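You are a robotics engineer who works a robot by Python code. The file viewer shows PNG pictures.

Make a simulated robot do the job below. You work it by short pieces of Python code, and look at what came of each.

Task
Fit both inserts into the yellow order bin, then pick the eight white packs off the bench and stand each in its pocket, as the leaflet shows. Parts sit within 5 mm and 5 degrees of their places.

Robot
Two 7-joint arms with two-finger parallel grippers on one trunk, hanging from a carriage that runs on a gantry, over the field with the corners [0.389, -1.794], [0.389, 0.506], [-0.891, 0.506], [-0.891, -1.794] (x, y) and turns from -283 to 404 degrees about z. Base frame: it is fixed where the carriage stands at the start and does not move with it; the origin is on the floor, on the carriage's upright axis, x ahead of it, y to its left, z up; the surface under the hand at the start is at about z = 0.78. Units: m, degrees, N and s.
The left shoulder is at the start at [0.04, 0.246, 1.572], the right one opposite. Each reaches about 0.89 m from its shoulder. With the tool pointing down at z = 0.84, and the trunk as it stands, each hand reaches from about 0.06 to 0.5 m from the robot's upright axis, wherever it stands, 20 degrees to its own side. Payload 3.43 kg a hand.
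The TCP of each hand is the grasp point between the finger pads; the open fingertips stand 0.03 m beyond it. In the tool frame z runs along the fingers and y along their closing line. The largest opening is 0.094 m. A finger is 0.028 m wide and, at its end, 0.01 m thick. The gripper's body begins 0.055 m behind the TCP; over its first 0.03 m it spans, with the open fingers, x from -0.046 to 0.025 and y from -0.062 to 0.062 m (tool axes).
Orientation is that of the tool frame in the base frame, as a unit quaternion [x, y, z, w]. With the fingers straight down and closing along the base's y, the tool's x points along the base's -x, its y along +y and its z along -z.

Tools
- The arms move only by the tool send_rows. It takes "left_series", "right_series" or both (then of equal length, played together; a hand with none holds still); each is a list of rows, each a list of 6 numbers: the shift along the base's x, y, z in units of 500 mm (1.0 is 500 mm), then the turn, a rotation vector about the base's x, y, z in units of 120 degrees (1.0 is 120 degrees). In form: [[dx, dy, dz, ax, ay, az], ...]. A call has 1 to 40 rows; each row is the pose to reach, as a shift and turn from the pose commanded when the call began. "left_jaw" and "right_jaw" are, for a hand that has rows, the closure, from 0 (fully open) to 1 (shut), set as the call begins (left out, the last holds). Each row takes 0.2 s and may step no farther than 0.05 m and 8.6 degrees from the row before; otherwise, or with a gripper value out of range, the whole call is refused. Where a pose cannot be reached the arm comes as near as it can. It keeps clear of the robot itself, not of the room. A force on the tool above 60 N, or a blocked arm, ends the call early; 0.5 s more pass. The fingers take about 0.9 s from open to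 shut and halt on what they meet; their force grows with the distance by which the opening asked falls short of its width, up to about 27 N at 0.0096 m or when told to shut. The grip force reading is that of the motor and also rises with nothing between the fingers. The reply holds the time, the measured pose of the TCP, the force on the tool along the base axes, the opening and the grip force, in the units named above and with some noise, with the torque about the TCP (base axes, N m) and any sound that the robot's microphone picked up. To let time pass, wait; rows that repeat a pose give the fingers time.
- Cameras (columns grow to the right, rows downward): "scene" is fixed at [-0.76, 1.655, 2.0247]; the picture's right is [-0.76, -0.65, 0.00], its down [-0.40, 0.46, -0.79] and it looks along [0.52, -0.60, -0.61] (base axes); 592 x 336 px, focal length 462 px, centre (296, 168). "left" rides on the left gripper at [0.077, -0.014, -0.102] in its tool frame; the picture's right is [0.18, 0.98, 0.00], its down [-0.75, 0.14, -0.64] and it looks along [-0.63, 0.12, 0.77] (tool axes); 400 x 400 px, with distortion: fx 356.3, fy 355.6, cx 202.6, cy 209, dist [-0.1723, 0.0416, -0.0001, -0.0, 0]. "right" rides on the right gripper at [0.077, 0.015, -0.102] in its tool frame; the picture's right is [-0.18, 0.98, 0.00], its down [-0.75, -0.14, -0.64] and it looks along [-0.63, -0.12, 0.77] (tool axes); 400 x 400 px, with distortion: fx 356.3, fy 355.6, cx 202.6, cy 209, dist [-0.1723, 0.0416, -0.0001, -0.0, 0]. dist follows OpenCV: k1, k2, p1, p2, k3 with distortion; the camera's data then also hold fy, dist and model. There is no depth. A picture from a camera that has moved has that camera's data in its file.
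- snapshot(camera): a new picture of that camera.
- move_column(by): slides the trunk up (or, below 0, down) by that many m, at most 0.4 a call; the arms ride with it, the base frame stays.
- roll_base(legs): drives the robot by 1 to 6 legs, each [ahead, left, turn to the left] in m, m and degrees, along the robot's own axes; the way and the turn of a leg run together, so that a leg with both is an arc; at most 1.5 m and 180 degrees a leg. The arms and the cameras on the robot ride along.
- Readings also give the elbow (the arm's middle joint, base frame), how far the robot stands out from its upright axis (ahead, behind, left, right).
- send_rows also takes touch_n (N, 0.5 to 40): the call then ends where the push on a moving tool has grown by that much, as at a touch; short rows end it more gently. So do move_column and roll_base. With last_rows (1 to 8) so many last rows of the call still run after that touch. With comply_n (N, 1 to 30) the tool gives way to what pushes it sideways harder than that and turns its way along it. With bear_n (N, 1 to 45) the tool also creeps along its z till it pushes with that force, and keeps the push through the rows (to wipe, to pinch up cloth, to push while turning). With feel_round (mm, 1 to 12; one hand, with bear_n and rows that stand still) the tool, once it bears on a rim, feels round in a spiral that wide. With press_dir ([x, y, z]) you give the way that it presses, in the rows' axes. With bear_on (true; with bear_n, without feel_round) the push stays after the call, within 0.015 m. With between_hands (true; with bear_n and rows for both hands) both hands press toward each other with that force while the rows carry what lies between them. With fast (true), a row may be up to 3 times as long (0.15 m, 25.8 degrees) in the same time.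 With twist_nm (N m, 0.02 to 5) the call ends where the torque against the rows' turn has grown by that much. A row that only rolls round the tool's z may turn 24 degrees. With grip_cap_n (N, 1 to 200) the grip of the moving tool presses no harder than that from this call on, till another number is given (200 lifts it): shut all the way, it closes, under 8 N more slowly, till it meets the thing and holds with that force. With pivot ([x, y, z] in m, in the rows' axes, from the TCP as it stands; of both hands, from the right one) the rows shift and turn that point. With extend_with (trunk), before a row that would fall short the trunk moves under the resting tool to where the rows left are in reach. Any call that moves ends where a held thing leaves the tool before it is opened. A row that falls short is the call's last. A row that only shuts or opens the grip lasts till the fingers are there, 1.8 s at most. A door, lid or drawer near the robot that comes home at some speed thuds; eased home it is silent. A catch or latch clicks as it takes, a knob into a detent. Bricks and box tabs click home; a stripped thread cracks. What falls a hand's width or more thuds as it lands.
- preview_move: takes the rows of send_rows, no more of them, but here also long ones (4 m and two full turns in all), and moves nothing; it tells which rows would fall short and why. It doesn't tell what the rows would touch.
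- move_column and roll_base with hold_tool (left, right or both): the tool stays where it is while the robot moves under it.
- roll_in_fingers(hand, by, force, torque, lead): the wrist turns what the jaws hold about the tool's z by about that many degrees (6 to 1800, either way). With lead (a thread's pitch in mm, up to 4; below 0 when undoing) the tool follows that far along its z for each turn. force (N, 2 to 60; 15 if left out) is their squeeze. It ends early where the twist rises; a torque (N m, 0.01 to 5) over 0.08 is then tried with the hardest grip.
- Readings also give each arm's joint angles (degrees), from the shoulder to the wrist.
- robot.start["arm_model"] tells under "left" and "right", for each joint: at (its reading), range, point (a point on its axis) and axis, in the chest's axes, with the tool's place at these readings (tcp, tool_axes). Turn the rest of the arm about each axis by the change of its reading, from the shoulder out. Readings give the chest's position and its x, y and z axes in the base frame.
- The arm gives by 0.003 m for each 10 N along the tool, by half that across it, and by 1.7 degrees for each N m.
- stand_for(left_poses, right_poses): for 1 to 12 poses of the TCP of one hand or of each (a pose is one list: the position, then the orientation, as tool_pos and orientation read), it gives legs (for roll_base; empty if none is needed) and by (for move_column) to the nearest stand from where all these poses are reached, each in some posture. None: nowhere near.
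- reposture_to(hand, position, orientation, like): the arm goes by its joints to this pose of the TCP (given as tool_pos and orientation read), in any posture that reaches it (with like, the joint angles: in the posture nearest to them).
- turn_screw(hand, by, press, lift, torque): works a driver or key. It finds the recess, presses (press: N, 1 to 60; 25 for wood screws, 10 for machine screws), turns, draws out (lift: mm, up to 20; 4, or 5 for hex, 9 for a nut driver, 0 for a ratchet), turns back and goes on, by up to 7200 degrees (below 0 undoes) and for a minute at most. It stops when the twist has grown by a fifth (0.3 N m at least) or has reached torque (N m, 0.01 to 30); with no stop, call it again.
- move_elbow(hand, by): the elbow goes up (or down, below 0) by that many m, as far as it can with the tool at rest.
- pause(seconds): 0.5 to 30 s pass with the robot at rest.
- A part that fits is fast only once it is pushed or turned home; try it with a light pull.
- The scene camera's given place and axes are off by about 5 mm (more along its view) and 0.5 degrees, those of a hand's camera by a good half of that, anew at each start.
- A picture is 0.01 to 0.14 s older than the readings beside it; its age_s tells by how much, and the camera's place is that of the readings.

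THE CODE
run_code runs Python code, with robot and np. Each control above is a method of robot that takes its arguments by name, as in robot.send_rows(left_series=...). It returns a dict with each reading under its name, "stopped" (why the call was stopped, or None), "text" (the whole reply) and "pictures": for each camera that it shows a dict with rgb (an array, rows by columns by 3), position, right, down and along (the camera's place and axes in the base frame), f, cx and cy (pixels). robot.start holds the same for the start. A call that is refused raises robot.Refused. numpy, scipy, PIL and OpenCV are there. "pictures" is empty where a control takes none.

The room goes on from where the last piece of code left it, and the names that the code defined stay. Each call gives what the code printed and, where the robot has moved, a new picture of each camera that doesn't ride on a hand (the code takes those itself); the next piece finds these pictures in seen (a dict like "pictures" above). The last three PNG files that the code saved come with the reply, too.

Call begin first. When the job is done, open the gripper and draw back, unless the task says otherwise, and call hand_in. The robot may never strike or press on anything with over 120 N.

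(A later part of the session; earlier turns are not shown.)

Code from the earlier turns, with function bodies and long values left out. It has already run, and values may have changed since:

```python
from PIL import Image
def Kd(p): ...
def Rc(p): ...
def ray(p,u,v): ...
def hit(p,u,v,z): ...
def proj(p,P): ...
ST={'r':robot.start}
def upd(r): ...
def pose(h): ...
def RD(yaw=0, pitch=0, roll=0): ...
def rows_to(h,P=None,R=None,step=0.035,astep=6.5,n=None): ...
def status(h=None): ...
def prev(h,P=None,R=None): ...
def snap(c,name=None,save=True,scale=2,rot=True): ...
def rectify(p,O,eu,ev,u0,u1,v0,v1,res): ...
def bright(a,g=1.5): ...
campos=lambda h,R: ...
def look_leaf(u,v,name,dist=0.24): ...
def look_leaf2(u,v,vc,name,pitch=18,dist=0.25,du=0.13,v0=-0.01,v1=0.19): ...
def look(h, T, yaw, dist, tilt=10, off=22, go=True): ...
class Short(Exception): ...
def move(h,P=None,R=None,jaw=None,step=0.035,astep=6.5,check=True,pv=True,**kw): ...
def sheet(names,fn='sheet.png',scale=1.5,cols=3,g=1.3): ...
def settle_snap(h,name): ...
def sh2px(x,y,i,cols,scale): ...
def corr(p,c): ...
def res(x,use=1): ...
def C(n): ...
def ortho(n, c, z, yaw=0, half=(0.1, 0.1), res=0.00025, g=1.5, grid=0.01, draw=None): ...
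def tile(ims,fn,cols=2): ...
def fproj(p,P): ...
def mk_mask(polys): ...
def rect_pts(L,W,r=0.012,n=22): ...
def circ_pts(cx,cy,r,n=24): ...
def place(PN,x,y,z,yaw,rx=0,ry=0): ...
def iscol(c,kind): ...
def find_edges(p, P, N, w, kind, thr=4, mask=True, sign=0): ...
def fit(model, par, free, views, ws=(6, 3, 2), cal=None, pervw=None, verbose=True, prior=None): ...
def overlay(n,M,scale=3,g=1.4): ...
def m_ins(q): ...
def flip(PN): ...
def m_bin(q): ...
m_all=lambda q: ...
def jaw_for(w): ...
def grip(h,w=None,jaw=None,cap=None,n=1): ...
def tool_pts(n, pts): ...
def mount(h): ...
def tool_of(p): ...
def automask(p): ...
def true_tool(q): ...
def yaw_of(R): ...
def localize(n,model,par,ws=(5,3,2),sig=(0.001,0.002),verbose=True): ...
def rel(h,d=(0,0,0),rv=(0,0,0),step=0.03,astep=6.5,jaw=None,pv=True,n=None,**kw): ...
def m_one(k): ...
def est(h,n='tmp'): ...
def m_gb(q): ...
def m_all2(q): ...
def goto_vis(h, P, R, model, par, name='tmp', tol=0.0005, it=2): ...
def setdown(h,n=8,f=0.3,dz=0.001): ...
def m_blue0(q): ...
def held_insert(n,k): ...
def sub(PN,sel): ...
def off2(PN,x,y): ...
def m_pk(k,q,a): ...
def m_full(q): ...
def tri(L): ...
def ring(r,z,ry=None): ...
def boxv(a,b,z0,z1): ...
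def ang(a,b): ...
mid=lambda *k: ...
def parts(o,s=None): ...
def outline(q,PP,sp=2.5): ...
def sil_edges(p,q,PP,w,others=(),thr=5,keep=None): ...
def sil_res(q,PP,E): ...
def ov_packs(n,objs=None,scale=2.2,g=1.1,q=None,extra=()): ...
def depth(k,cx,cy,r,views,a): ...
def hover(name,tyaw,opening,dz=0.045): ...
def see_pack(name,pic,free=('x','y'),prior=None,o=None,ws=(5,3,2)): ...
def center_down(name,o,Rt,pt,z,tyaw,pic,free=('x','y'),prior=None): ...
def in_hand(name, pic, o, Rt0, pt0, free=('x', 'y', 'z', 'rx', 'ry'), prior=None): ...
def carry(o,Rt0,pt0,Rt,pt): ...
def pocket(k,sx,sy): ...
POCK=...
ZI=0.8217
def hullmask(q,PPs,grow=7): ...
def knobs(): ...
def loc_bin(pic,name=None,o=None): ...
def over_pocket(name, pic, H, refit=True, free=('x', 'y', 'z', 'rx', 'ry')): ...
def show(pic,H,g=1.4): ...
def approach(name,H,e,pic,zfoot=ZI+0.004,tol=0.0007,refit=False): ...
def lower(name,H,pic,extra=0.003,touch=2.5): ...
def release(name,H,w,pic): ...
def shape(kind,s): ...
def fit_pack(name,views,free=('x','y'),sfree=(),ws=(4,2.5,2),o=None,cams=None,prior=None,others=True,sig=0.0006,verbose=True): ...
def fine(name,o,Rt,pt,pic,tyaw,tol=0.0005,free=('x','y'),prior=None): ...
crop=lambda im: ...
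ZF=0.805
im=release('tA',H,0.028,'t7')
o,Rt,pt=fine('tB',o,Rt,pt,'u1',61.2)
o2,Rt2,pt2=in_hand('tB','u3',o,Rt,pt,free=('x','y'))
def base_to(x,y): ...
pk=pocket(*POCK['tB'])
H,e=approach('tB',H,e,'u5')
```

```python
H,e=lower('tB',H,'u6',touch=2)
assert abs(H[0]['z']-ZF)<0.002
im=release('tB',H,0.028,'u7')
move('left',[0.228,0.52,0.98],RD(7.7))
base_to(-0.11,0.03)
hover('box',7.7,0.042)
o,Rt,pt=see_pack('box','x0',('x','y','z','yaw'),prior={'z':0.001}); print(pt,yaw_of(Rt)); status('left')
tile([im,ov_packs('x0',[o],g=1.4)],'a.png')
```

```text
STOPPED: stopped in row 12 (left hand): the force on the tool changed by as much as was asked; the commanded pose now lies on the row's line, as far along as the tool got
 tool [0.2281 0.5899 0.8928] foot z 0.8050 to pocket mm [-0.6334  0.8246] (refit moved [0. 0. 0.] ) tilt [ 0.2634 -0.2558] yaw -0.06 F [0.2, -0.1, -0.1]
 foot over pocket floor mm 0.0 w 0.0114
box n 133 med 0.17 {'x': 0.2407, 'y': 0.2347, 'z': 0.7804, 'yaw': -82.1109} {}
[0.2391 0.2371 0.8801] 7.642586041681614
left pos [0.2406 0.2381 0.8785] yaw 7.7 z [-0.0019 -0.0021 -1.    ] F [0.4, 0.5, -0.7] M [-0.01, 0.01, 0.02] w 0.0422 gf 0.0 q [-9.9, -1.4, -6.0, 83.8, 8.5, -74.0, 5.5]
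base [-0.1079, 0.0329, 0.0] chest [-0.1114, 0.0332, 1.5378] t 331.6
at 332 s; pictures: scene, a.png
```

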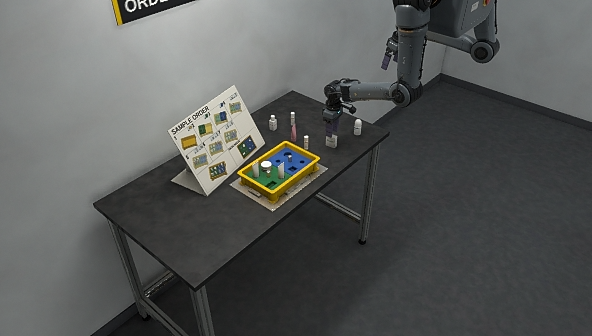

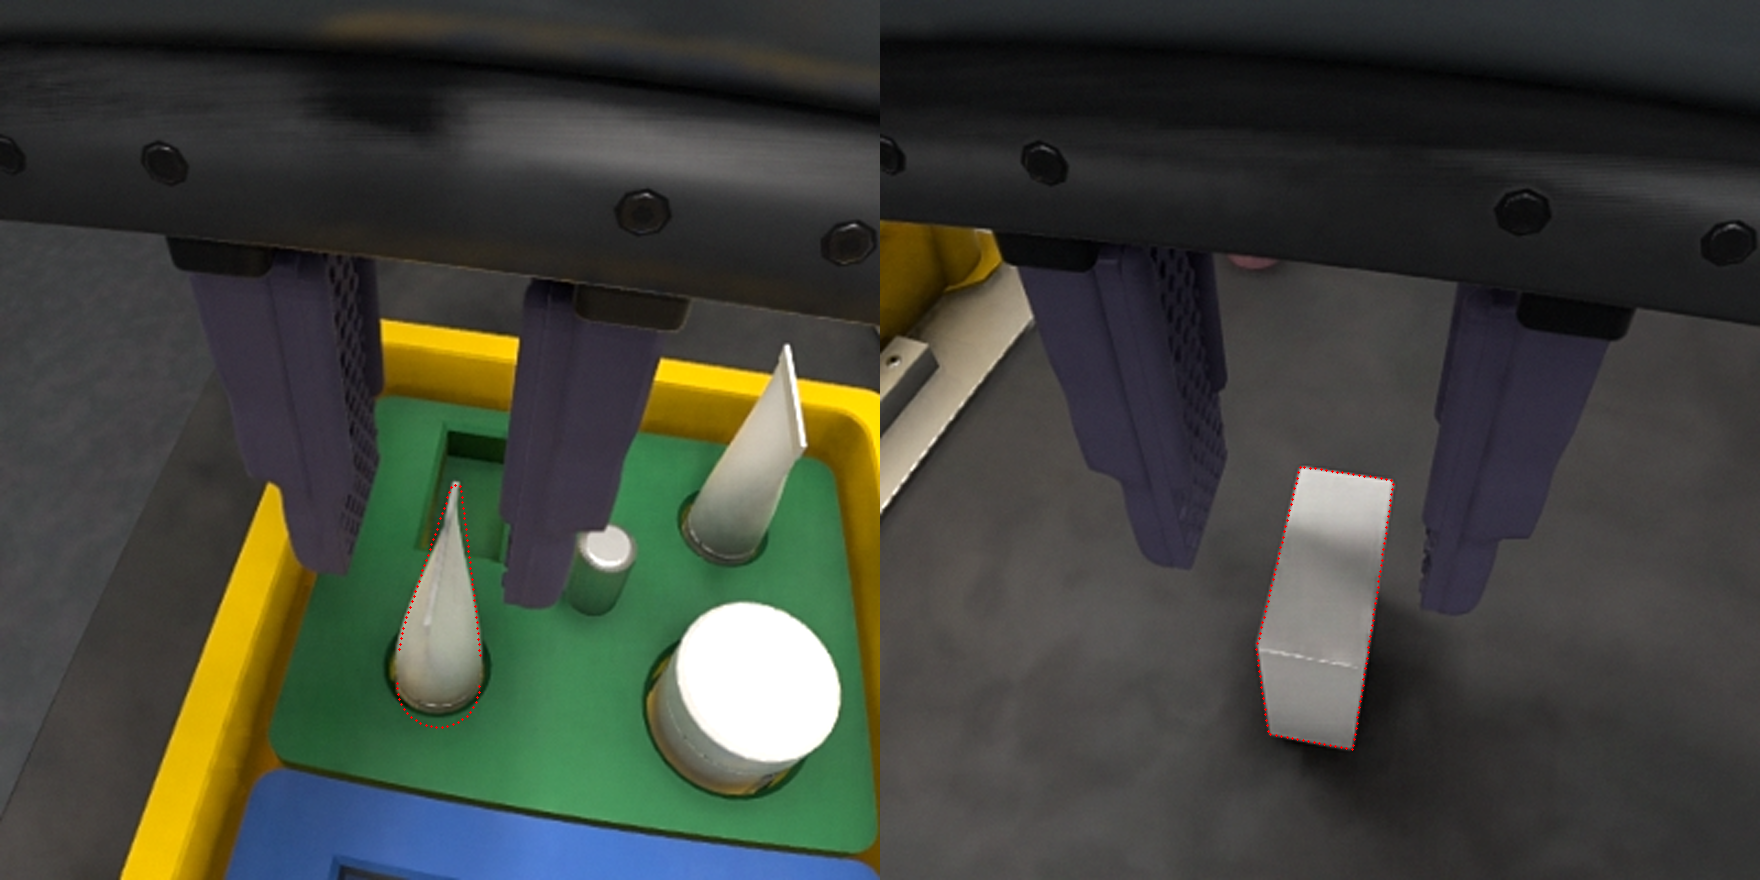

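```python
FR=('x','y','z','yaw'); PR={'z':0.001}
o,Rt,pt=center_down('box',o,Rt,pt,0.846,o['yaw']+90,'x1',FR,PR)
o,Rt,pt=fine('box',o,Rt,pt,'x1',7.8,tol=0.0007,free=FR,prior=PR)
grip('left',jaw=1,cap=10); status('left')
rel('left',[0,0,0.015],step=0.005)
o2,Rt2,pt2=in_hand('box','x2',o,Rt,pt,free=FR); status('left')
H=(o2,Rt2,pt2)
assert ST['r']['left_grip_width']>0.015
rel('left',[0,0,0.125],step=0.025)
base_to(-0.11,0.32)
pk=pocket(*POCK['box']); ty=yaw_of(Rt2)-o2['yaw']; print(ty)
move('left',[pk[0],pk[1],0.985],RD(ty),step=0.02,astep=5)
move('left',[pk[0],pk[1],0.91],RD(ty),step=0.015); status('left')
H,e=over_pocket('box','x3',H,refit=False)
tile([ov_packs('x2',[o2],g=1.4),show('x3',H)],'a.png')
```

```text
box n 143 med 0.21 {'x': 0.2413, 'y': 0.2352, 'z': 0.779, 'yaw': -82.1139} {}
 at [0.2417 0.2338 0.8427] pack-tool mm -0.39022468869640003 1.4568460258237714 yaw 7.618406789637231
  off along/across mm -0.19 1.50 z 0.8427
box n 143 med 0.22 {'x': 0.2423, 'y': 0.2351, 'z': 0.7799, 'yaw': -81.888} {}
  off along/across mm 0.41 0.58 z 0.8436
left pos [0.2415 0.235  0.8434] yaw 7.8 z [ 0.002   0.0001 -1.    ] F [-0.8, -0.1, 1.0] M [-0.01, -0.02, -0.03] w 0.0213 gf 8.2 q [-7.1, -2.3, -5.4, 74.8, 7.8, -67.7, 5.8]
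base [-0.1079, 0.0329, 0.0] chest [-0.1114, 0.0332, 1.5378] t 337.6
box n 67 med 0.24 {'x': 0.2416, 'y': 0.2342, 'z': 0.7955, 'yaw': -81.2783} {}
 foot-tool mm [  0.4354   0.1    -63.4069] tilt deg [ 0.0512 -0.1869] yaw-tool -89.05
left pos [0.2402 0.2334 0.8587] yaw 7.8 z [ 0.002   0.0001 -1.    ] F [-0.3, 0.2, -0.3] M [0.01, -0.03, -0.01] w 0.0213 gf 8.3 q [-8.4, -1.9, -6.0, 78.9, 8.4, -70.4, 5.8]
base [-0.1079, 0.0329, 0.0] chest [-0.1115, 0.0332, 1.5378] t 339.2
89.04526771874617
left pos [0.2281 0.6527 0.9124] yaw 89.1 z [-0.0043 -0.007  -1.    ] F [0.7, 0.0, -1.0] M [-0.02, -0.02, -0.01] w 0.0213 gf 8.7 q [-7.7, -10.4, 17.9, 89.9, 34.5, -77.4, 36.6]
base [-0.1063, 0.3219, -0.3] chest [-0.1065, 0.3205, 1.5374] t 349.3
 tool [0.2279 0.6519 0.9111] foot z 0.8477 to pocket mm [0.323  1.0842] (refit moved [0. 0. 0.] ) tilt [-0.1734  0.2159] yaw 0.05 F [-1.2, -0.1, -0.9]
at 350 s; pictures: scene, a.png
```

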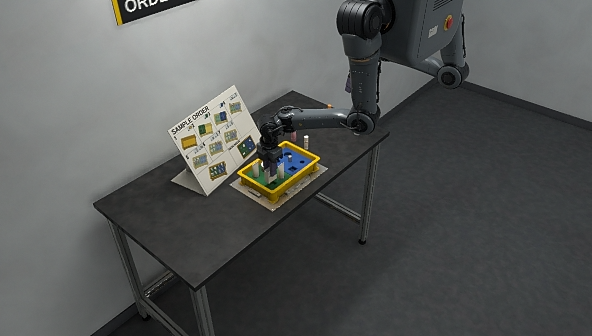

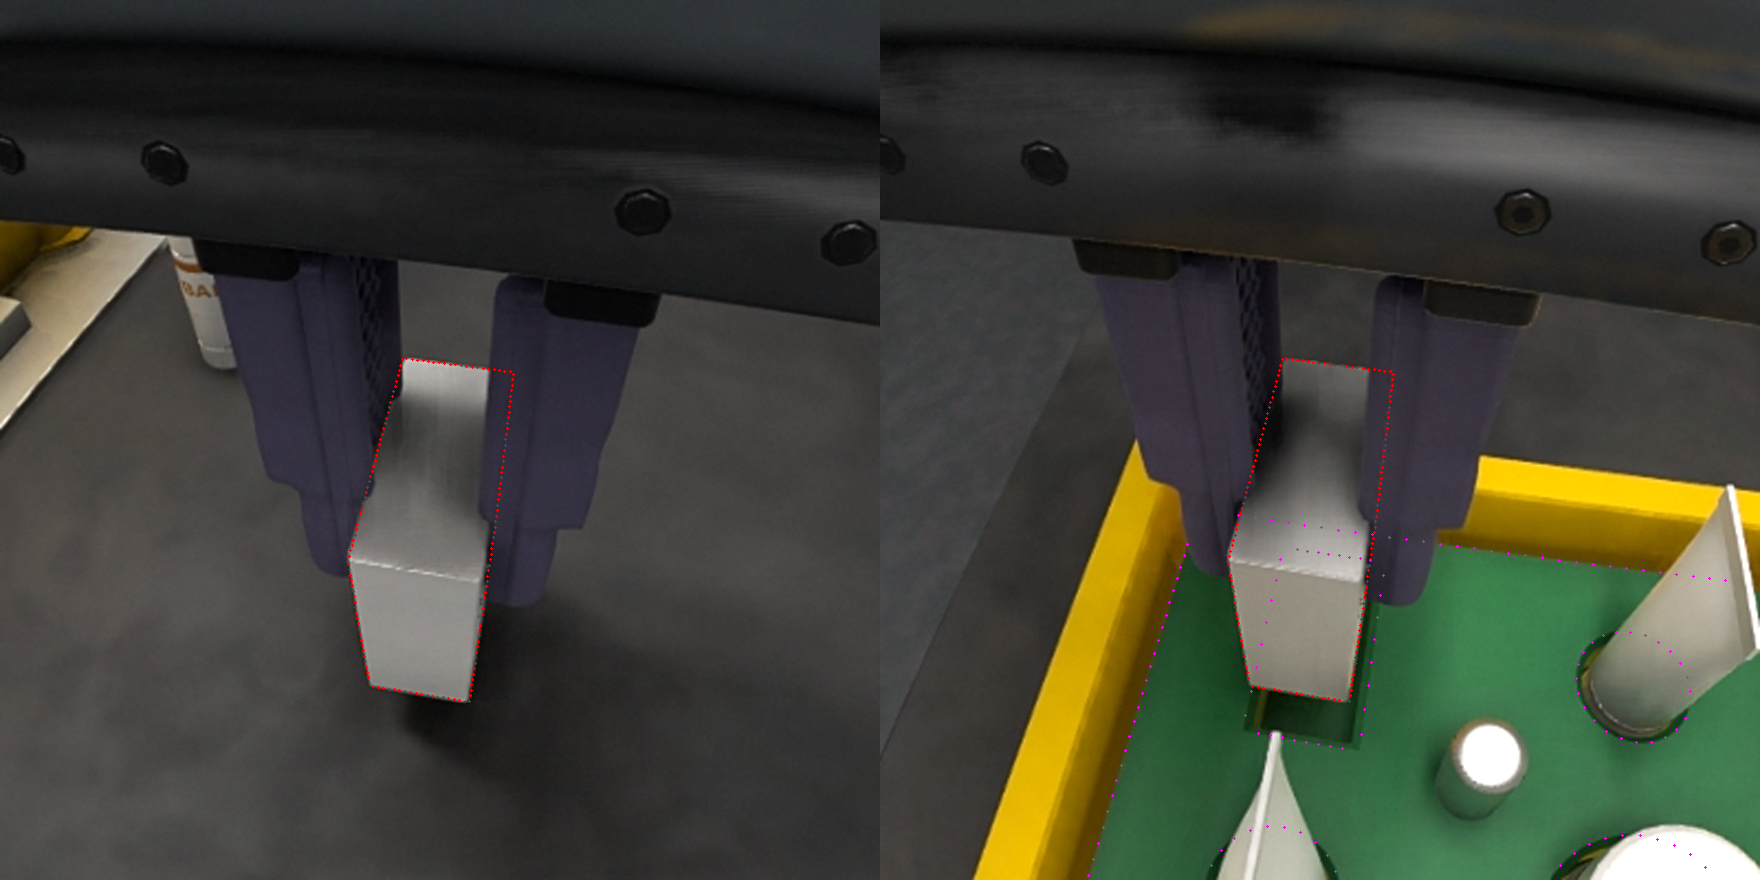

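```python
rel('left',[0,0,0],(RD(89.8)*H[1].inv()).as_rotvec(degrees=True))
H,e=over_pocket('box','x3',H,refit=False)
H,e=approach('box',H,e,'x4'); i1=show('x4',H)
H,e=lower('box',H,'x5',touch=2)
tile([i1,show('x5',H)],'a.png')
```

```text
tool [0.2278 0.6528 0.9115] foot z 0.8481 to pocket mm [ 0.3214 -0.6363] (refit moved [0. 0. 0.] ) tilt [0.5762 0.0831] yaw 0.54 F [0.6, 0.1, 0.0]
 tool [0.2273 0.6528 0.8886] foot z 0.8252 to pocket mm [ 0.8427 -0.4928] (refit moved [0. 0. 0.] ) tilt [0.4458 0.1238] yaw 0.51 F [0.9, -0.4, 0.0]
 tool [0.228  0.6534 0.8889] foot z 0.8255 to pocket mm [ 0.1109 -1.0568] (refit moved [0. 0. 0.] ) tilt [0.4628 0.1101] yaw 0.49 F [-0.4, 0.5, -0.5]
 tool [0.2291 0.6532 0.8893] foot z 0.8259 to pocket mm [-1.0029 -0.9509] (refit moved [0. 0. 0.] ) tilt [0.5415 0.1269] yaw 0.46 F [0.0, -0.1, 0.3]
 tool [0.2272 0.6516 0.8885] foot z 0.8251 to pocket mm [0.9201 0.7168] (refit moved [0. 0. 0.] ) tilt [0.4871 0.1477] yaw 0.50 F [-0.5, 0.2, -0.8]
STOPPED: stopped in row 12 (left hand): the force on the tool changed by as much as was asked; the commanded pose now lies on the row's line, as far along as the tool got
 tool [0.2286 0.6522 0.8697] foot z 0.8063 to pocket mm [-0.5986  0.3574] (refit moved [0. 0. 0.] ) tilt [ 0.2343 -0.0043] yaw 0.49 F [0.2, 0.6, -0.4]
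 foot over pocket floor mm 1.3 w 0.0213
at 361 s; pictures: scene, a.png
```

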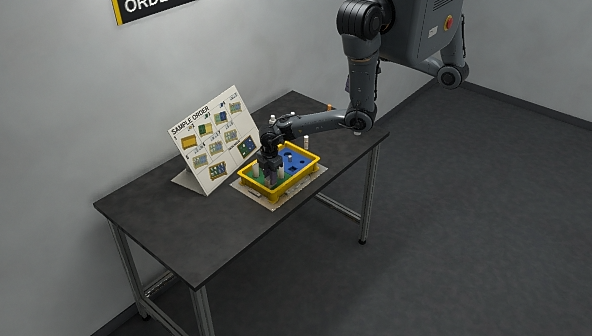

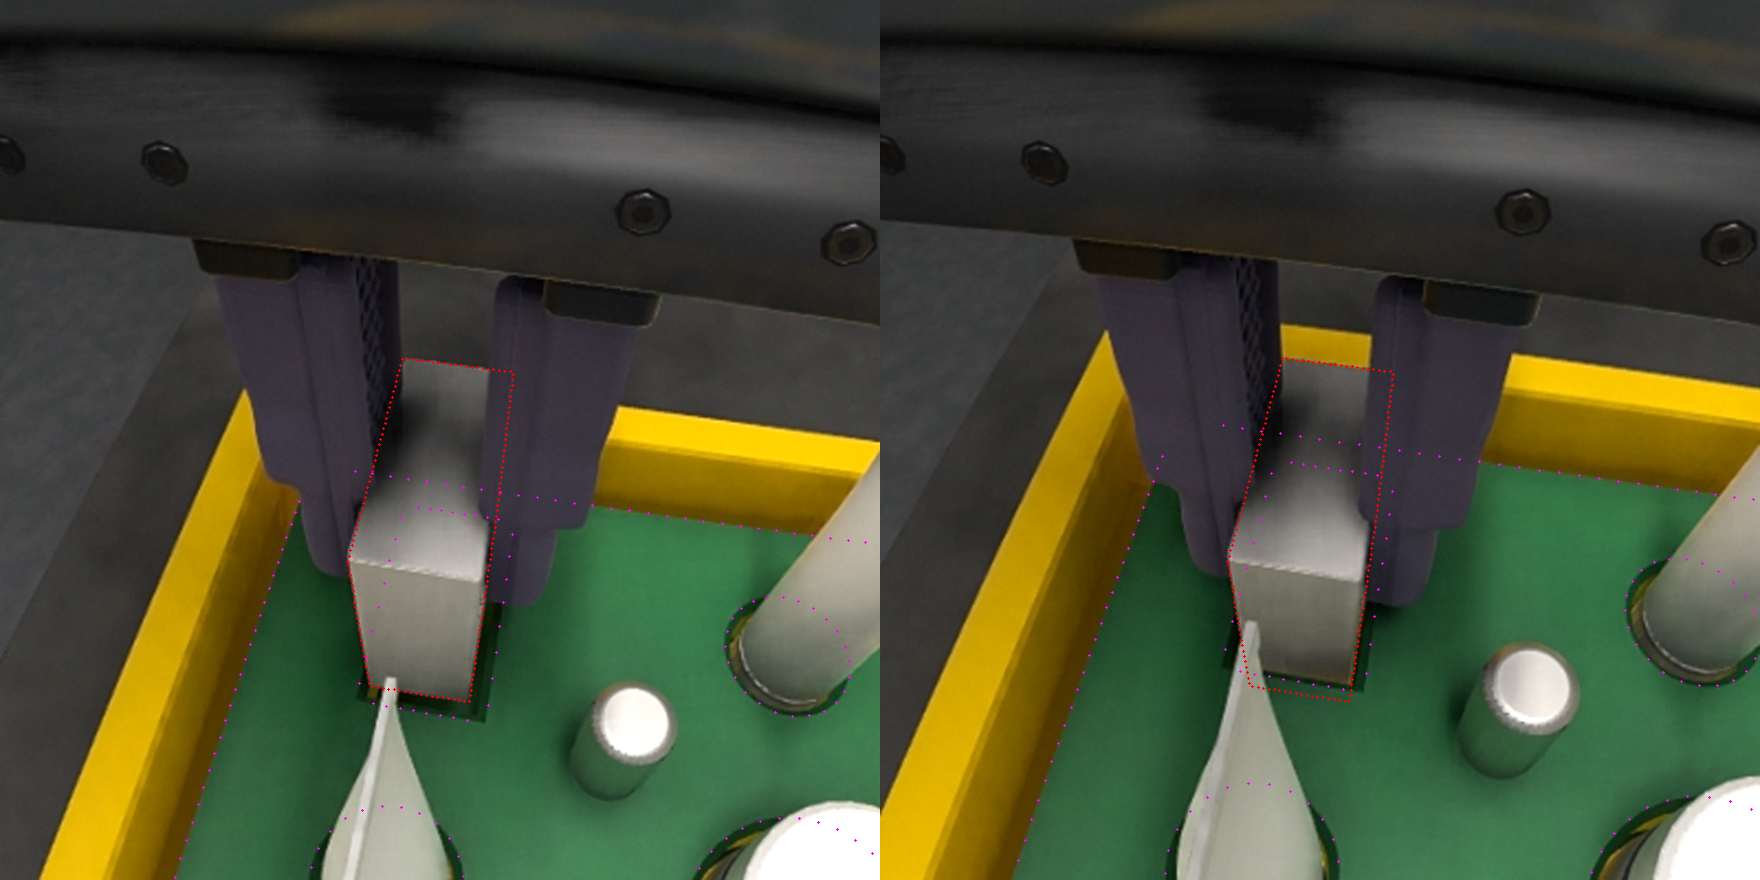

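```python
im=release('box',H,0.033,'x6')
move('left',[0.228,0.56,0.98],RD(0))
base_to(-0.14,-0.13)
FR=('x','y','z')
hover('roll',0,0.052)
o,Rt,pt=see_pack('roll','r0',FR,prior=PR)
o,Rt,pt=center_down('roll',o,Rt,pt,0.850,0,'r1',FR,PR)
o,Rt,pt=fine('roll',o,Rt,pt,'r1',0,tol=0.0007,free=FR,prior=PR)
tile([im,ov_packs('r1',[o],g=1.4)],'a.png')
```

```text
roll n 104 med 0.23 {'x': 0.2064, 'y': 0.0765, 'z': 0.7792} {}
roll n 115 med 0.22 {'x': 0.2058, 'y': 0.0774, 'z': 0.7788} {}
 at [0.2068 0.0757 0.8507] pack-tool mm -0.9922879334064716 1.6899021716502982 yaw -0.3288204346756949
  off along/across mm -0.99 1.69 z 0.8507
roll n 123 med 0.26 {'x': 0.207, 'y': 0.0773, 'z': 0.7782} {}
  off along/across mm -0.35 -0.54 z 0.8501
at 377 s; pictures: scene, a.png
```

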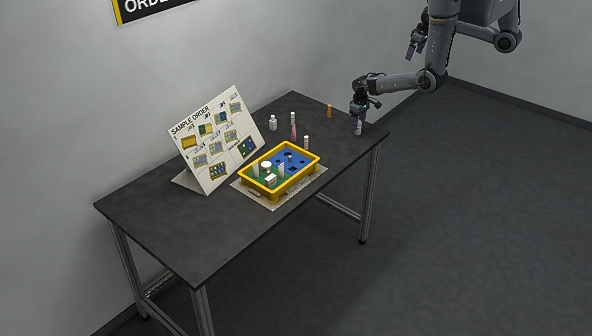

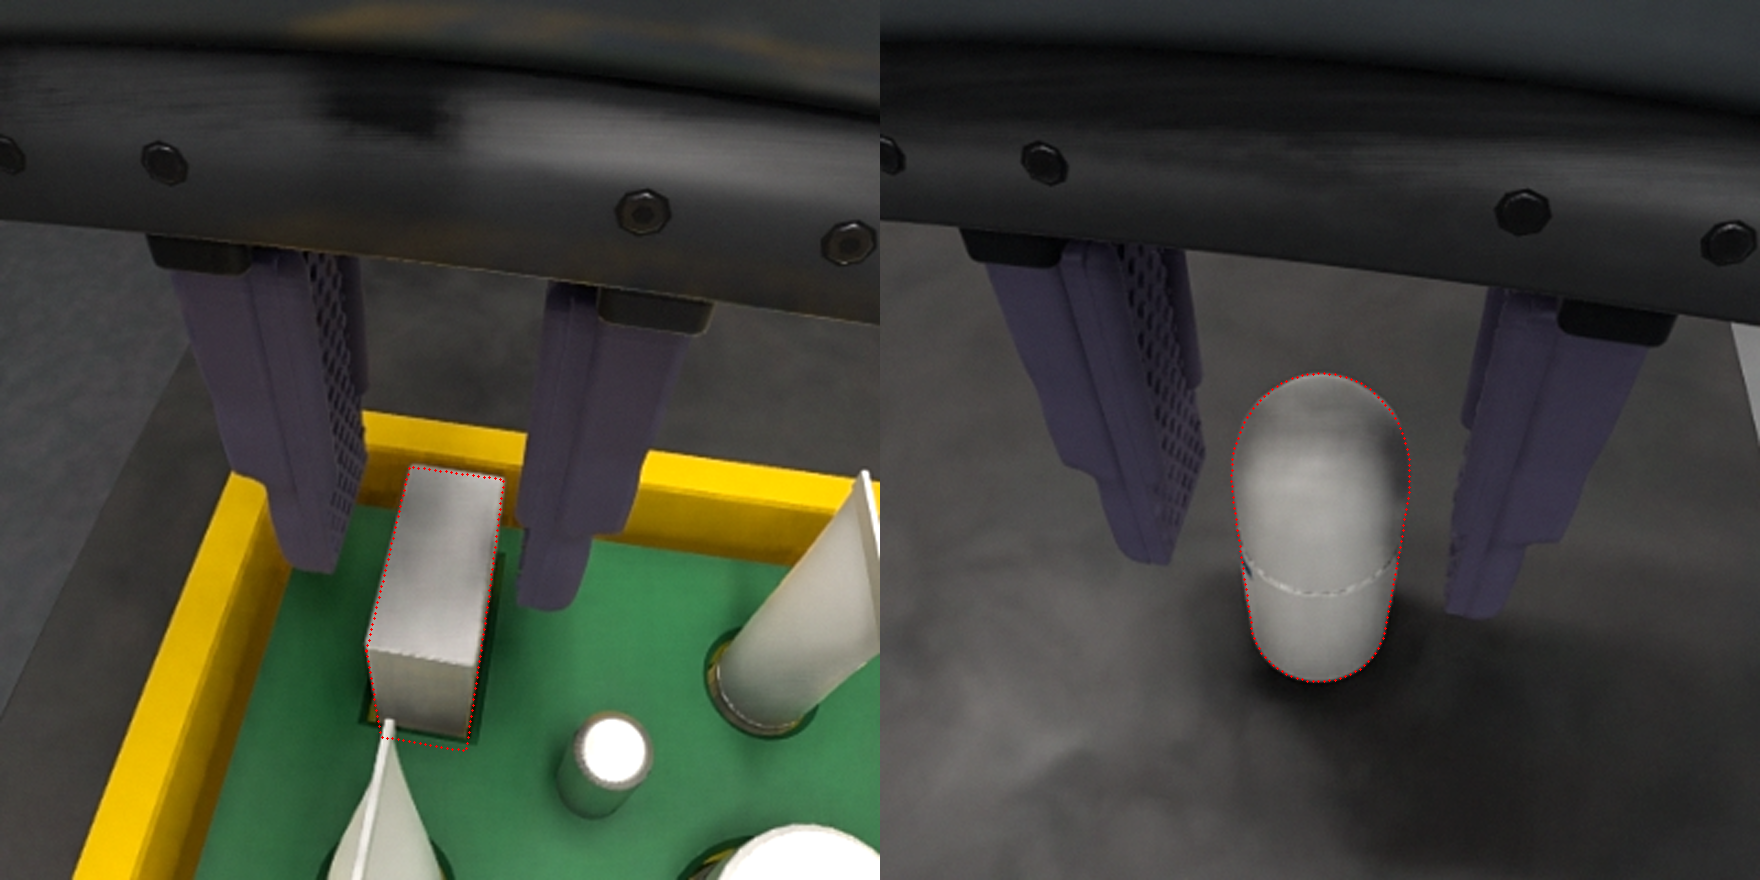

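```python
def take_and_carry(name,o,Rt,pt,pre,base,ty=0,free=('x','y'),cap=10,wmin=0.012):
    grip('left',jaw=1,cap=cap); status('left')
    rel('left',[0,0,0.015],step=0.005)
    o2,Rt2,pt2=in_hand(name,pre+'2',o,Rt,pt,free=free)
    assert ST['r']['left_grip_width']>wmin
    H=(o2,Rt2,pt2); foot=pt2[2]-o2['z']; zc=0.915+foot
    rel('left',[0,0,zc-pt2[2]],step=0.025)
    base_to(*base)
    pk=pocket(*POCK[name])
    move('left',[pk[0],pk[1],zc],RD(ty),step=0.02,astep=5)
    move('left',[pk[0],pk[1],ZI+0.022+foot],RD(ty),step=0.015); status('left')
    H,e=over_pocket(name,pre+'3',H,refit=False)
    tile([ov_packs(pre+'2',[o2],g=1.4),show(pre+'3',H)],'a.png')
    return H,e
H,e=take_and_carry('roll',o,Rt,pt,'r',(-0.08,0.20))
```

```text
left pos [0.2074 0.0782 0.8494] yaw -0.5 z [ 0.  0. -1.] F [0.3, 0.5, -0.1] M [0.0, 0.0, -0.02] w 0.0312 gf 7.7 q [-7.7, -0.2, -6.2, 77.1, 3.0, -69.4, 3.1]
base [-0.1466, -0.1231, -0.4] chest [-0.1448, -0.128, 1.5363] t 379.8
roll n 67 med 0.13 {'x': 0.2062, 'y': 0.0778} {}
 foot-tool mm [ -0.2814   0.0869 -71.9074] tilt deg [-0.0158 -0.0486] yaw-tool 0.45
left pos [0.3094 0.4578 0.917 ] yaw -0.3 z [-0.002 -0.004 -1.   ] F [0.0, 0.6, -0.2] M [-0.04, 0.04, 0.03] w 0.0312 gf 8.0 q [-5.4, -0.5, 2.0, 86.0, 1.0, -80.9, -3.7]
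base [-0.08, 0.2012, 0.1] chest [-0.0799, 0.1976, 1.5372] t 388.5
 tool [0.3087 0.4565 0.9161] foot z 0.8442 to pocket mm [2.1935 1.5794] (refit moved [0. 0. 0.] ) tilt [-0.1034  0.1239] yaw 0.24 F [0.3, -0.1, -0.7]
at 389 s; pictures: scene, a.png
```

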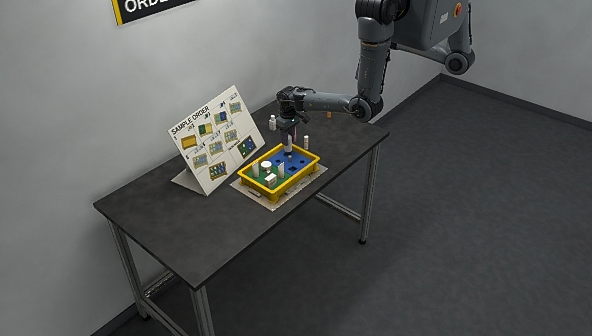

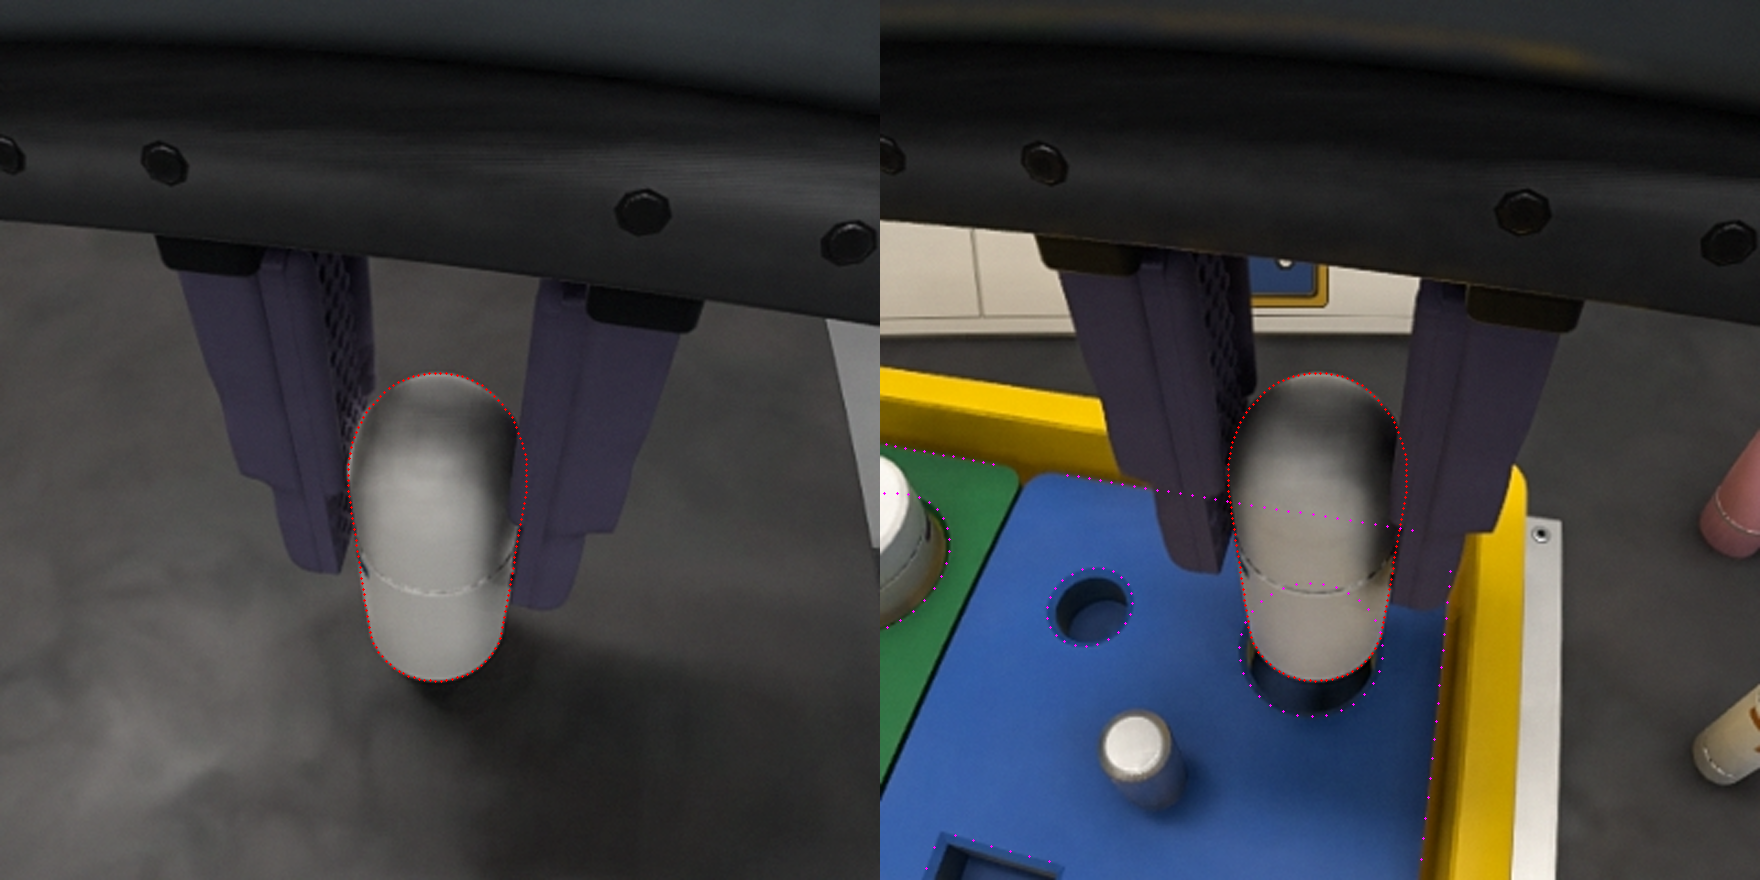

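```python
H,e=approach('roll',H,e,'r4',tol=0.0009)
H,e=lower('roll',H,'r5',touch=2)
assert abs(H[0]['z']-ZF)<0.0025
im=release('roll',H,0.043,'r6')
base_to(-0.08,0.14)
hover('stA',0,0.036)
o,Rt,pt=see_pack('stA','a0',FR,prior=PR)
o,Rt,pt=center_down('stA',o,Rt,pt,0.854,0,'a1',FR,PR)
o,Rt,pt=fine('stA',o,Rt,pt,'a1',0,tol=0.0006,free=FR,prior=PR)
tile([im,ov_packs('a1',[o],g=1.4)],'a.png')
```

```text
tool [0.3114 0.459  0.8966] foot z 0.8247 to pocket mm [-0.6817 -0.9381] (refit moved [0. 0. 0.] ) tilt [-0.1138  0.0054] yaw 0.25 F [-0.5, -0.8, -0.2]
 tool [0.3113 0.459  0.8966] foot z 0.8247 to pocket mm [-0.6376 -0.9499] (refit moved [0. 0. 0.] ) tilt [-0.1073  0.0103] yaw 0.26 F [0.0, 0.2, -1.0]
 tool [0.3108 0.4574 0.897 ] foot z 0.8251 to pocket mm [0.0232 0.6724] (refit moved [0. 0. 0.] ) tilt [-0.0983  0.1113] yaw 0.22 F [0.1, -0.3, -0.4]
STOPPED: stopped in row 12 (left hand): the force on the tool changed by as much as was asked; the commanded pose now lies on the row's line, as far along as the tool got
 tool [0.3111 0.458  0.8771] foot z 0.8052 to pocket mm [-0.3606  0.0244] (refit moved [0. 0. 0.] ) tilt [-0.073   0.0552] yaw 0.22 F [0.6, -0.2, -0.1]
 foot over pocket floor mm 0.2 w 0.0312
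stA n 84 med 0.17 {'x': 0.3116, 'y': 0.329, 'z': 0.7799} {}
stA n 79 med 0.16 {'x': 0.3117, 'y': 0.3295, 'z': 0.7803} {}
 at [0.3113 0.3301 0.8539] pack-tool mm 0.39681425022491945 -0.5915446844035332 yaw 0.20152212209608492
  off along/across mm 0.40 -0.59 z 0.8539
at 406 s; pictures: scene, a.png
```

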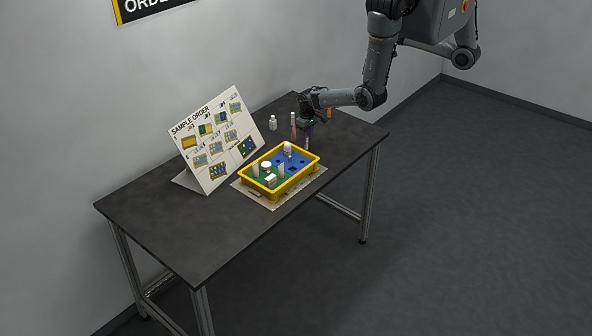

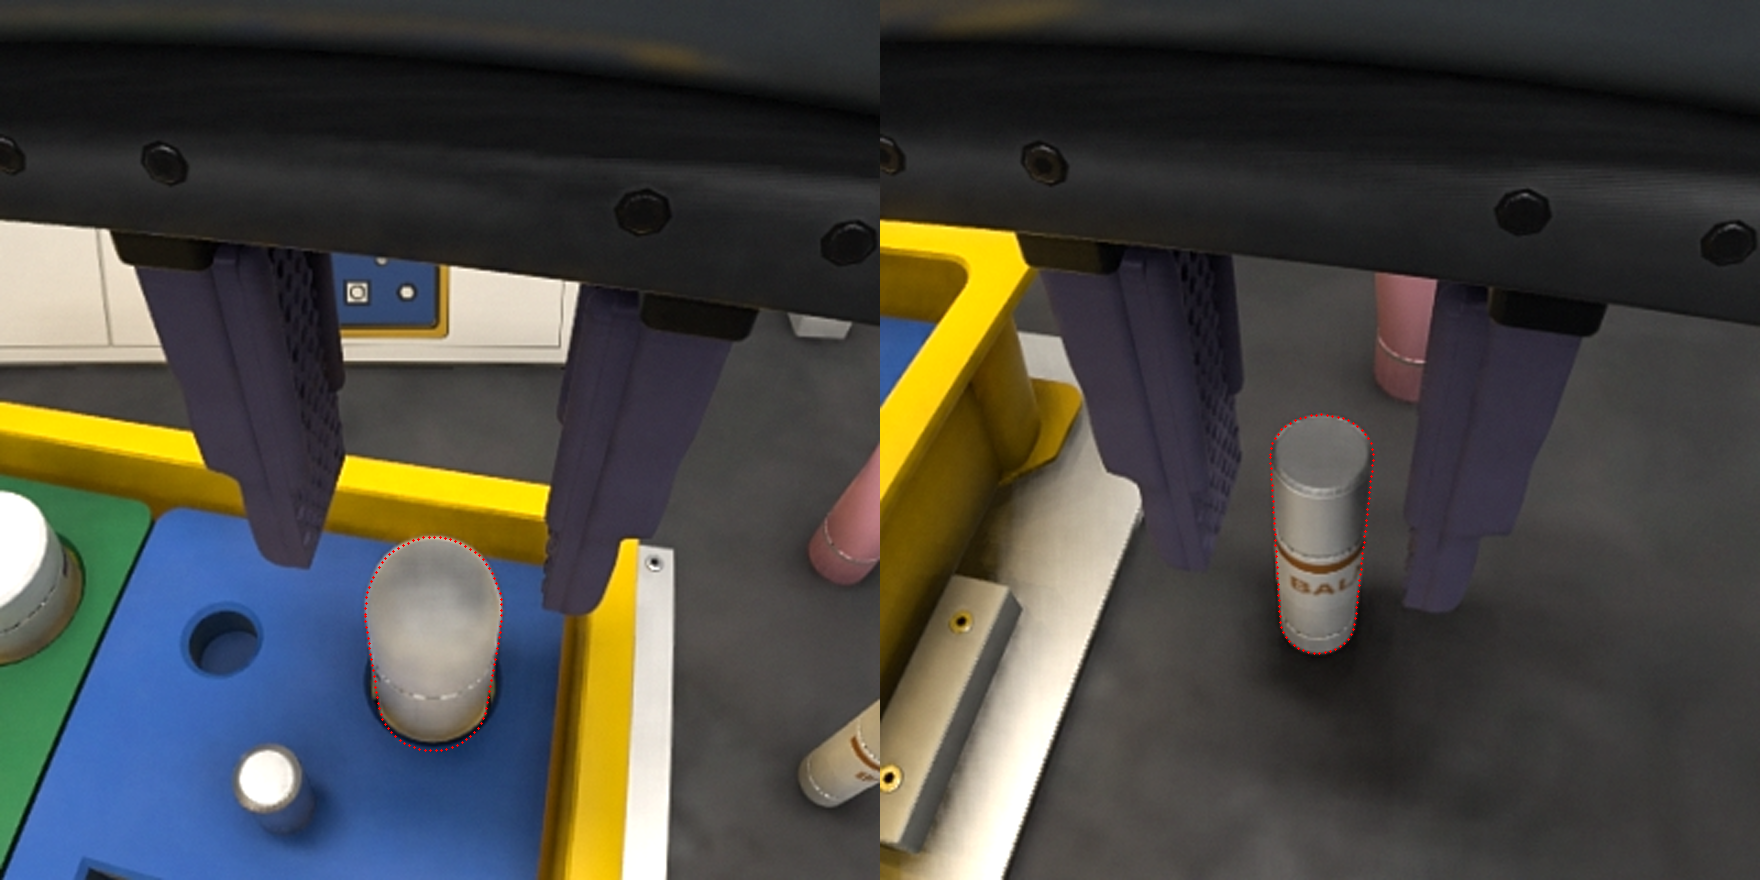

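```python
H,e=take_and_carry('stA',o,Rt,pt,'a',(-0.08,0.25))
```

```text
left pos [0.3121 0.3302 0.8546] yaw -0.2 z [ 0.002 -0.004 -1.   ] F [0.9, 0.4, -0.7] M [-0.05, -0.02, 0.02] w 0.0173 gf 8.2 q [-0.9, -1.4, -8.1, 70.5, 3.9, -69.7, 3.9]
base [-0.0766, 0.1397, 0.5] chest [-0.079, 0.1397, 1.5369] t 408.7
stA n 37 med 0.16 {'x': 0.3115, 'y': 0.3299} {}
 foot-tool mm [  0.6068  -0.5108 -73.5686] tilt deg [-0.0984 -0.0792] yaw-tool -0.20
left pos [0.3096 0.5195 0.9179] yaw -0.1 z [-0.002  0.004 -1.   ] F [-0.6, -0.1, -0.8] M [0.06, -0.01, -0.03] w 0.0173 gf 8.1 q [-5.4, -0.3, 2.8, 86.3, 2.1, -80.9, -5.1]
base [-0.0846, 0.2483, 0.0] chest [-0.0802, 0.2518, 1.5373] t 417.3
 tool [0.3097 0.5198 0.9171] foot z 0.8435 to pocket mm [ 0.2184 -0.1449] (refit moved [0. 0. 0.] ) tilt [0.5529 0.0572] yaw -0.33 F [0.1, -0.5, -0.1]
at 418 s; pictures: scene, a.png
```

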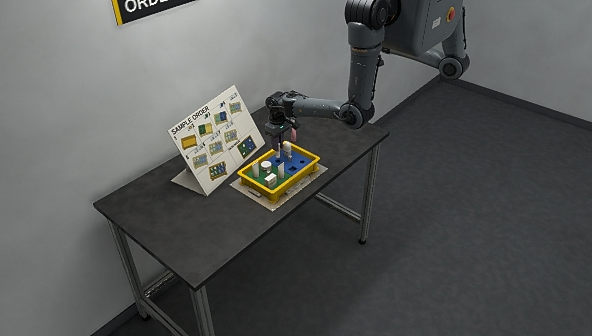

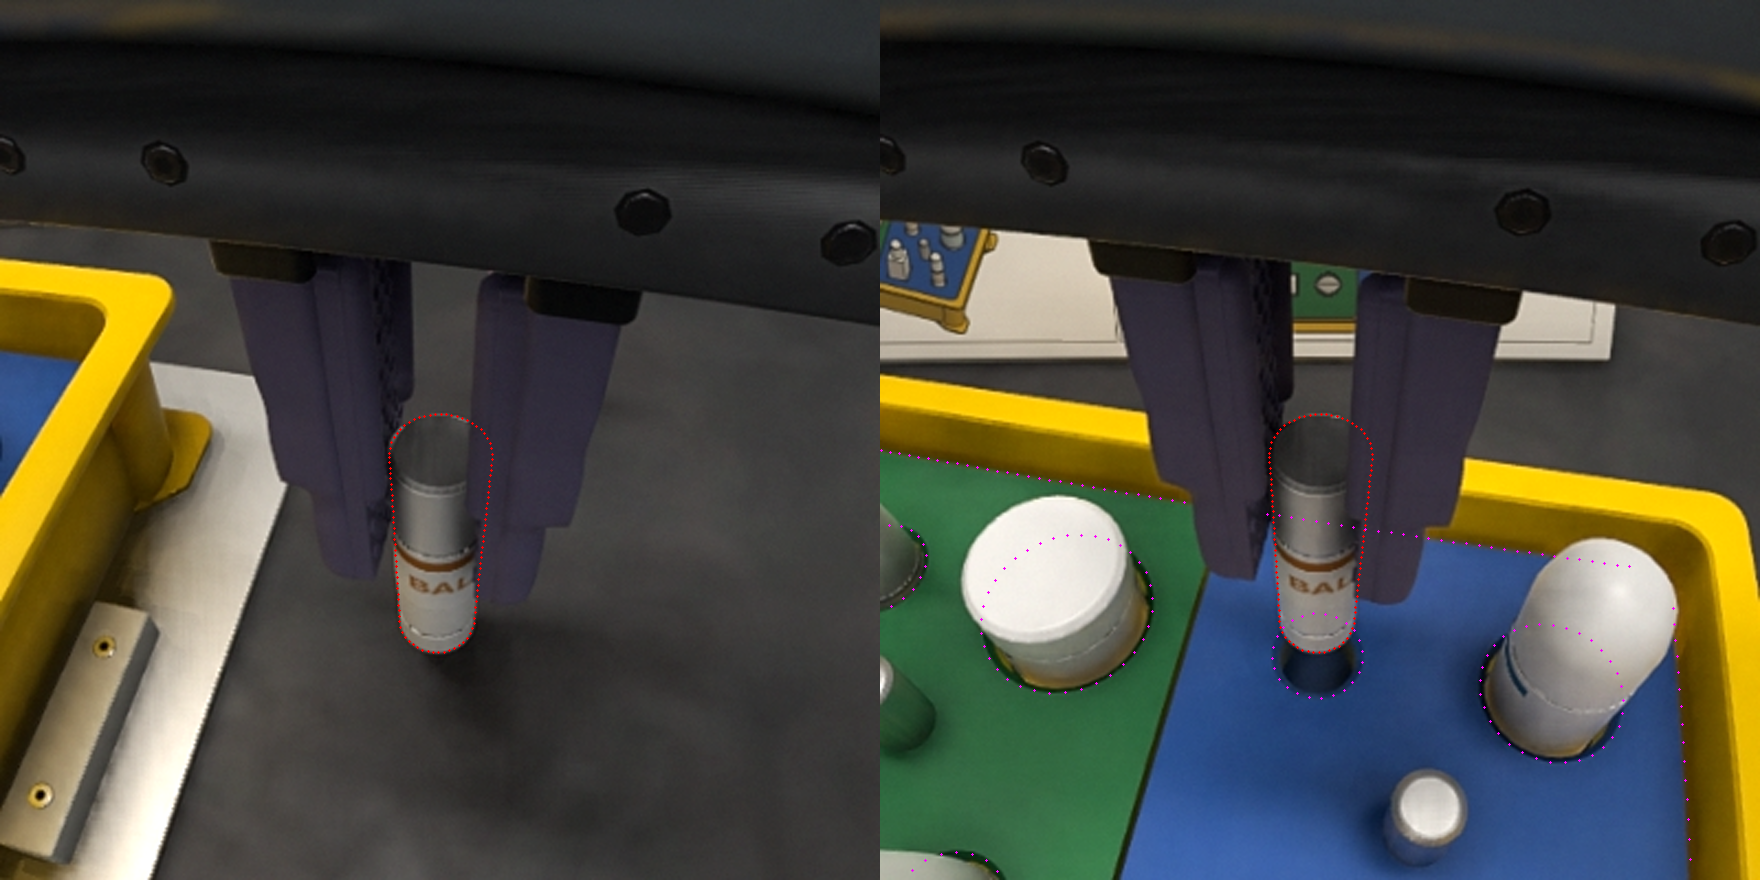

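```python
H,e=approach('stA',H,e,'a4',tol=0.0009)
H,e=lower('stA',H,'a5',touch=2)
assert abs(H[0]['z']-ZF)<0.0025
im=release('stA',H,0.029,'a6')
base_to(0.06,0.01)
hover('stB',0,0.036)
o,Rt,pt=see_pack('stB','c0',FR,prior=PR)
o,Rt,pt=center_down('stB',o,Rt,pt,0.854,0,'c1',FR,PR)
o,Rt,pt=fine('stB',o,Rt,pt,'c1',0,tol=0.0006,free=FR,prior=PR)
tile([im,ov_packs('c1',[o],g=1.4)],'a.png')
```

```text
tool [0.3097 0.5206 0.9007] foot z 0.8271 to pocket mm [ 0.3835 -0.8949] (refit moved [0. 0. 0.] ) tilt [0.5512 0.2063] yaw -0.33 F [0.0, 1.0, -0.1]
 tool [0.3112 0.5193 0.9012] foot z 0.8276 to pocket mm [-1.1527  0.2732] (refit moved [0. 0. 0.] ) tilt [0.6205 0.1452] yaw -0.26 F [0.4, -0.3, 1.5]
 tool [0.3096 0.519  0.901 ] foot z 0.8275 to pocket mm [0.3598 0.4974] (refit moved [0. 0. 0.] ) tilt [0.6725 0.15  ] yaw -0.26 F [-0.2, -0.3, 0.0]
STOPPED: stopped in row 13 (left hand): the force on the tool changed by as much as was asked; the commanded pose now lies on the row's line, as far along as the tool got
 tool [0.309  0.5187 0.8805] foot z 0.8069 to pocket mm [1.1972 0.8342] (refit moved [0. 0. 0.] ) tilt [0.649  0.2898] yaw -0.26 F [-0.4, -0.1, 0.0]
 foot over pocket floor mm 1.9 w 0.0173
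stB n 83 med 0.10 {'x': 0.4887, 'y': 0.2182, 'z': 0.7801} {}
stB n 88 med 0.18 {'x': 0.4882, 'y': 0.2176, 'z': 0.7807} {}
 at [0.488  0.2171 0.8548] pack-tool mm 0.29770048424831996 0.5620656162244886 yaw -0.027525681798734235
  off along/across mm 0.30 0.56 z 0.8548
at 437 s; pictures: scene, a.png
```

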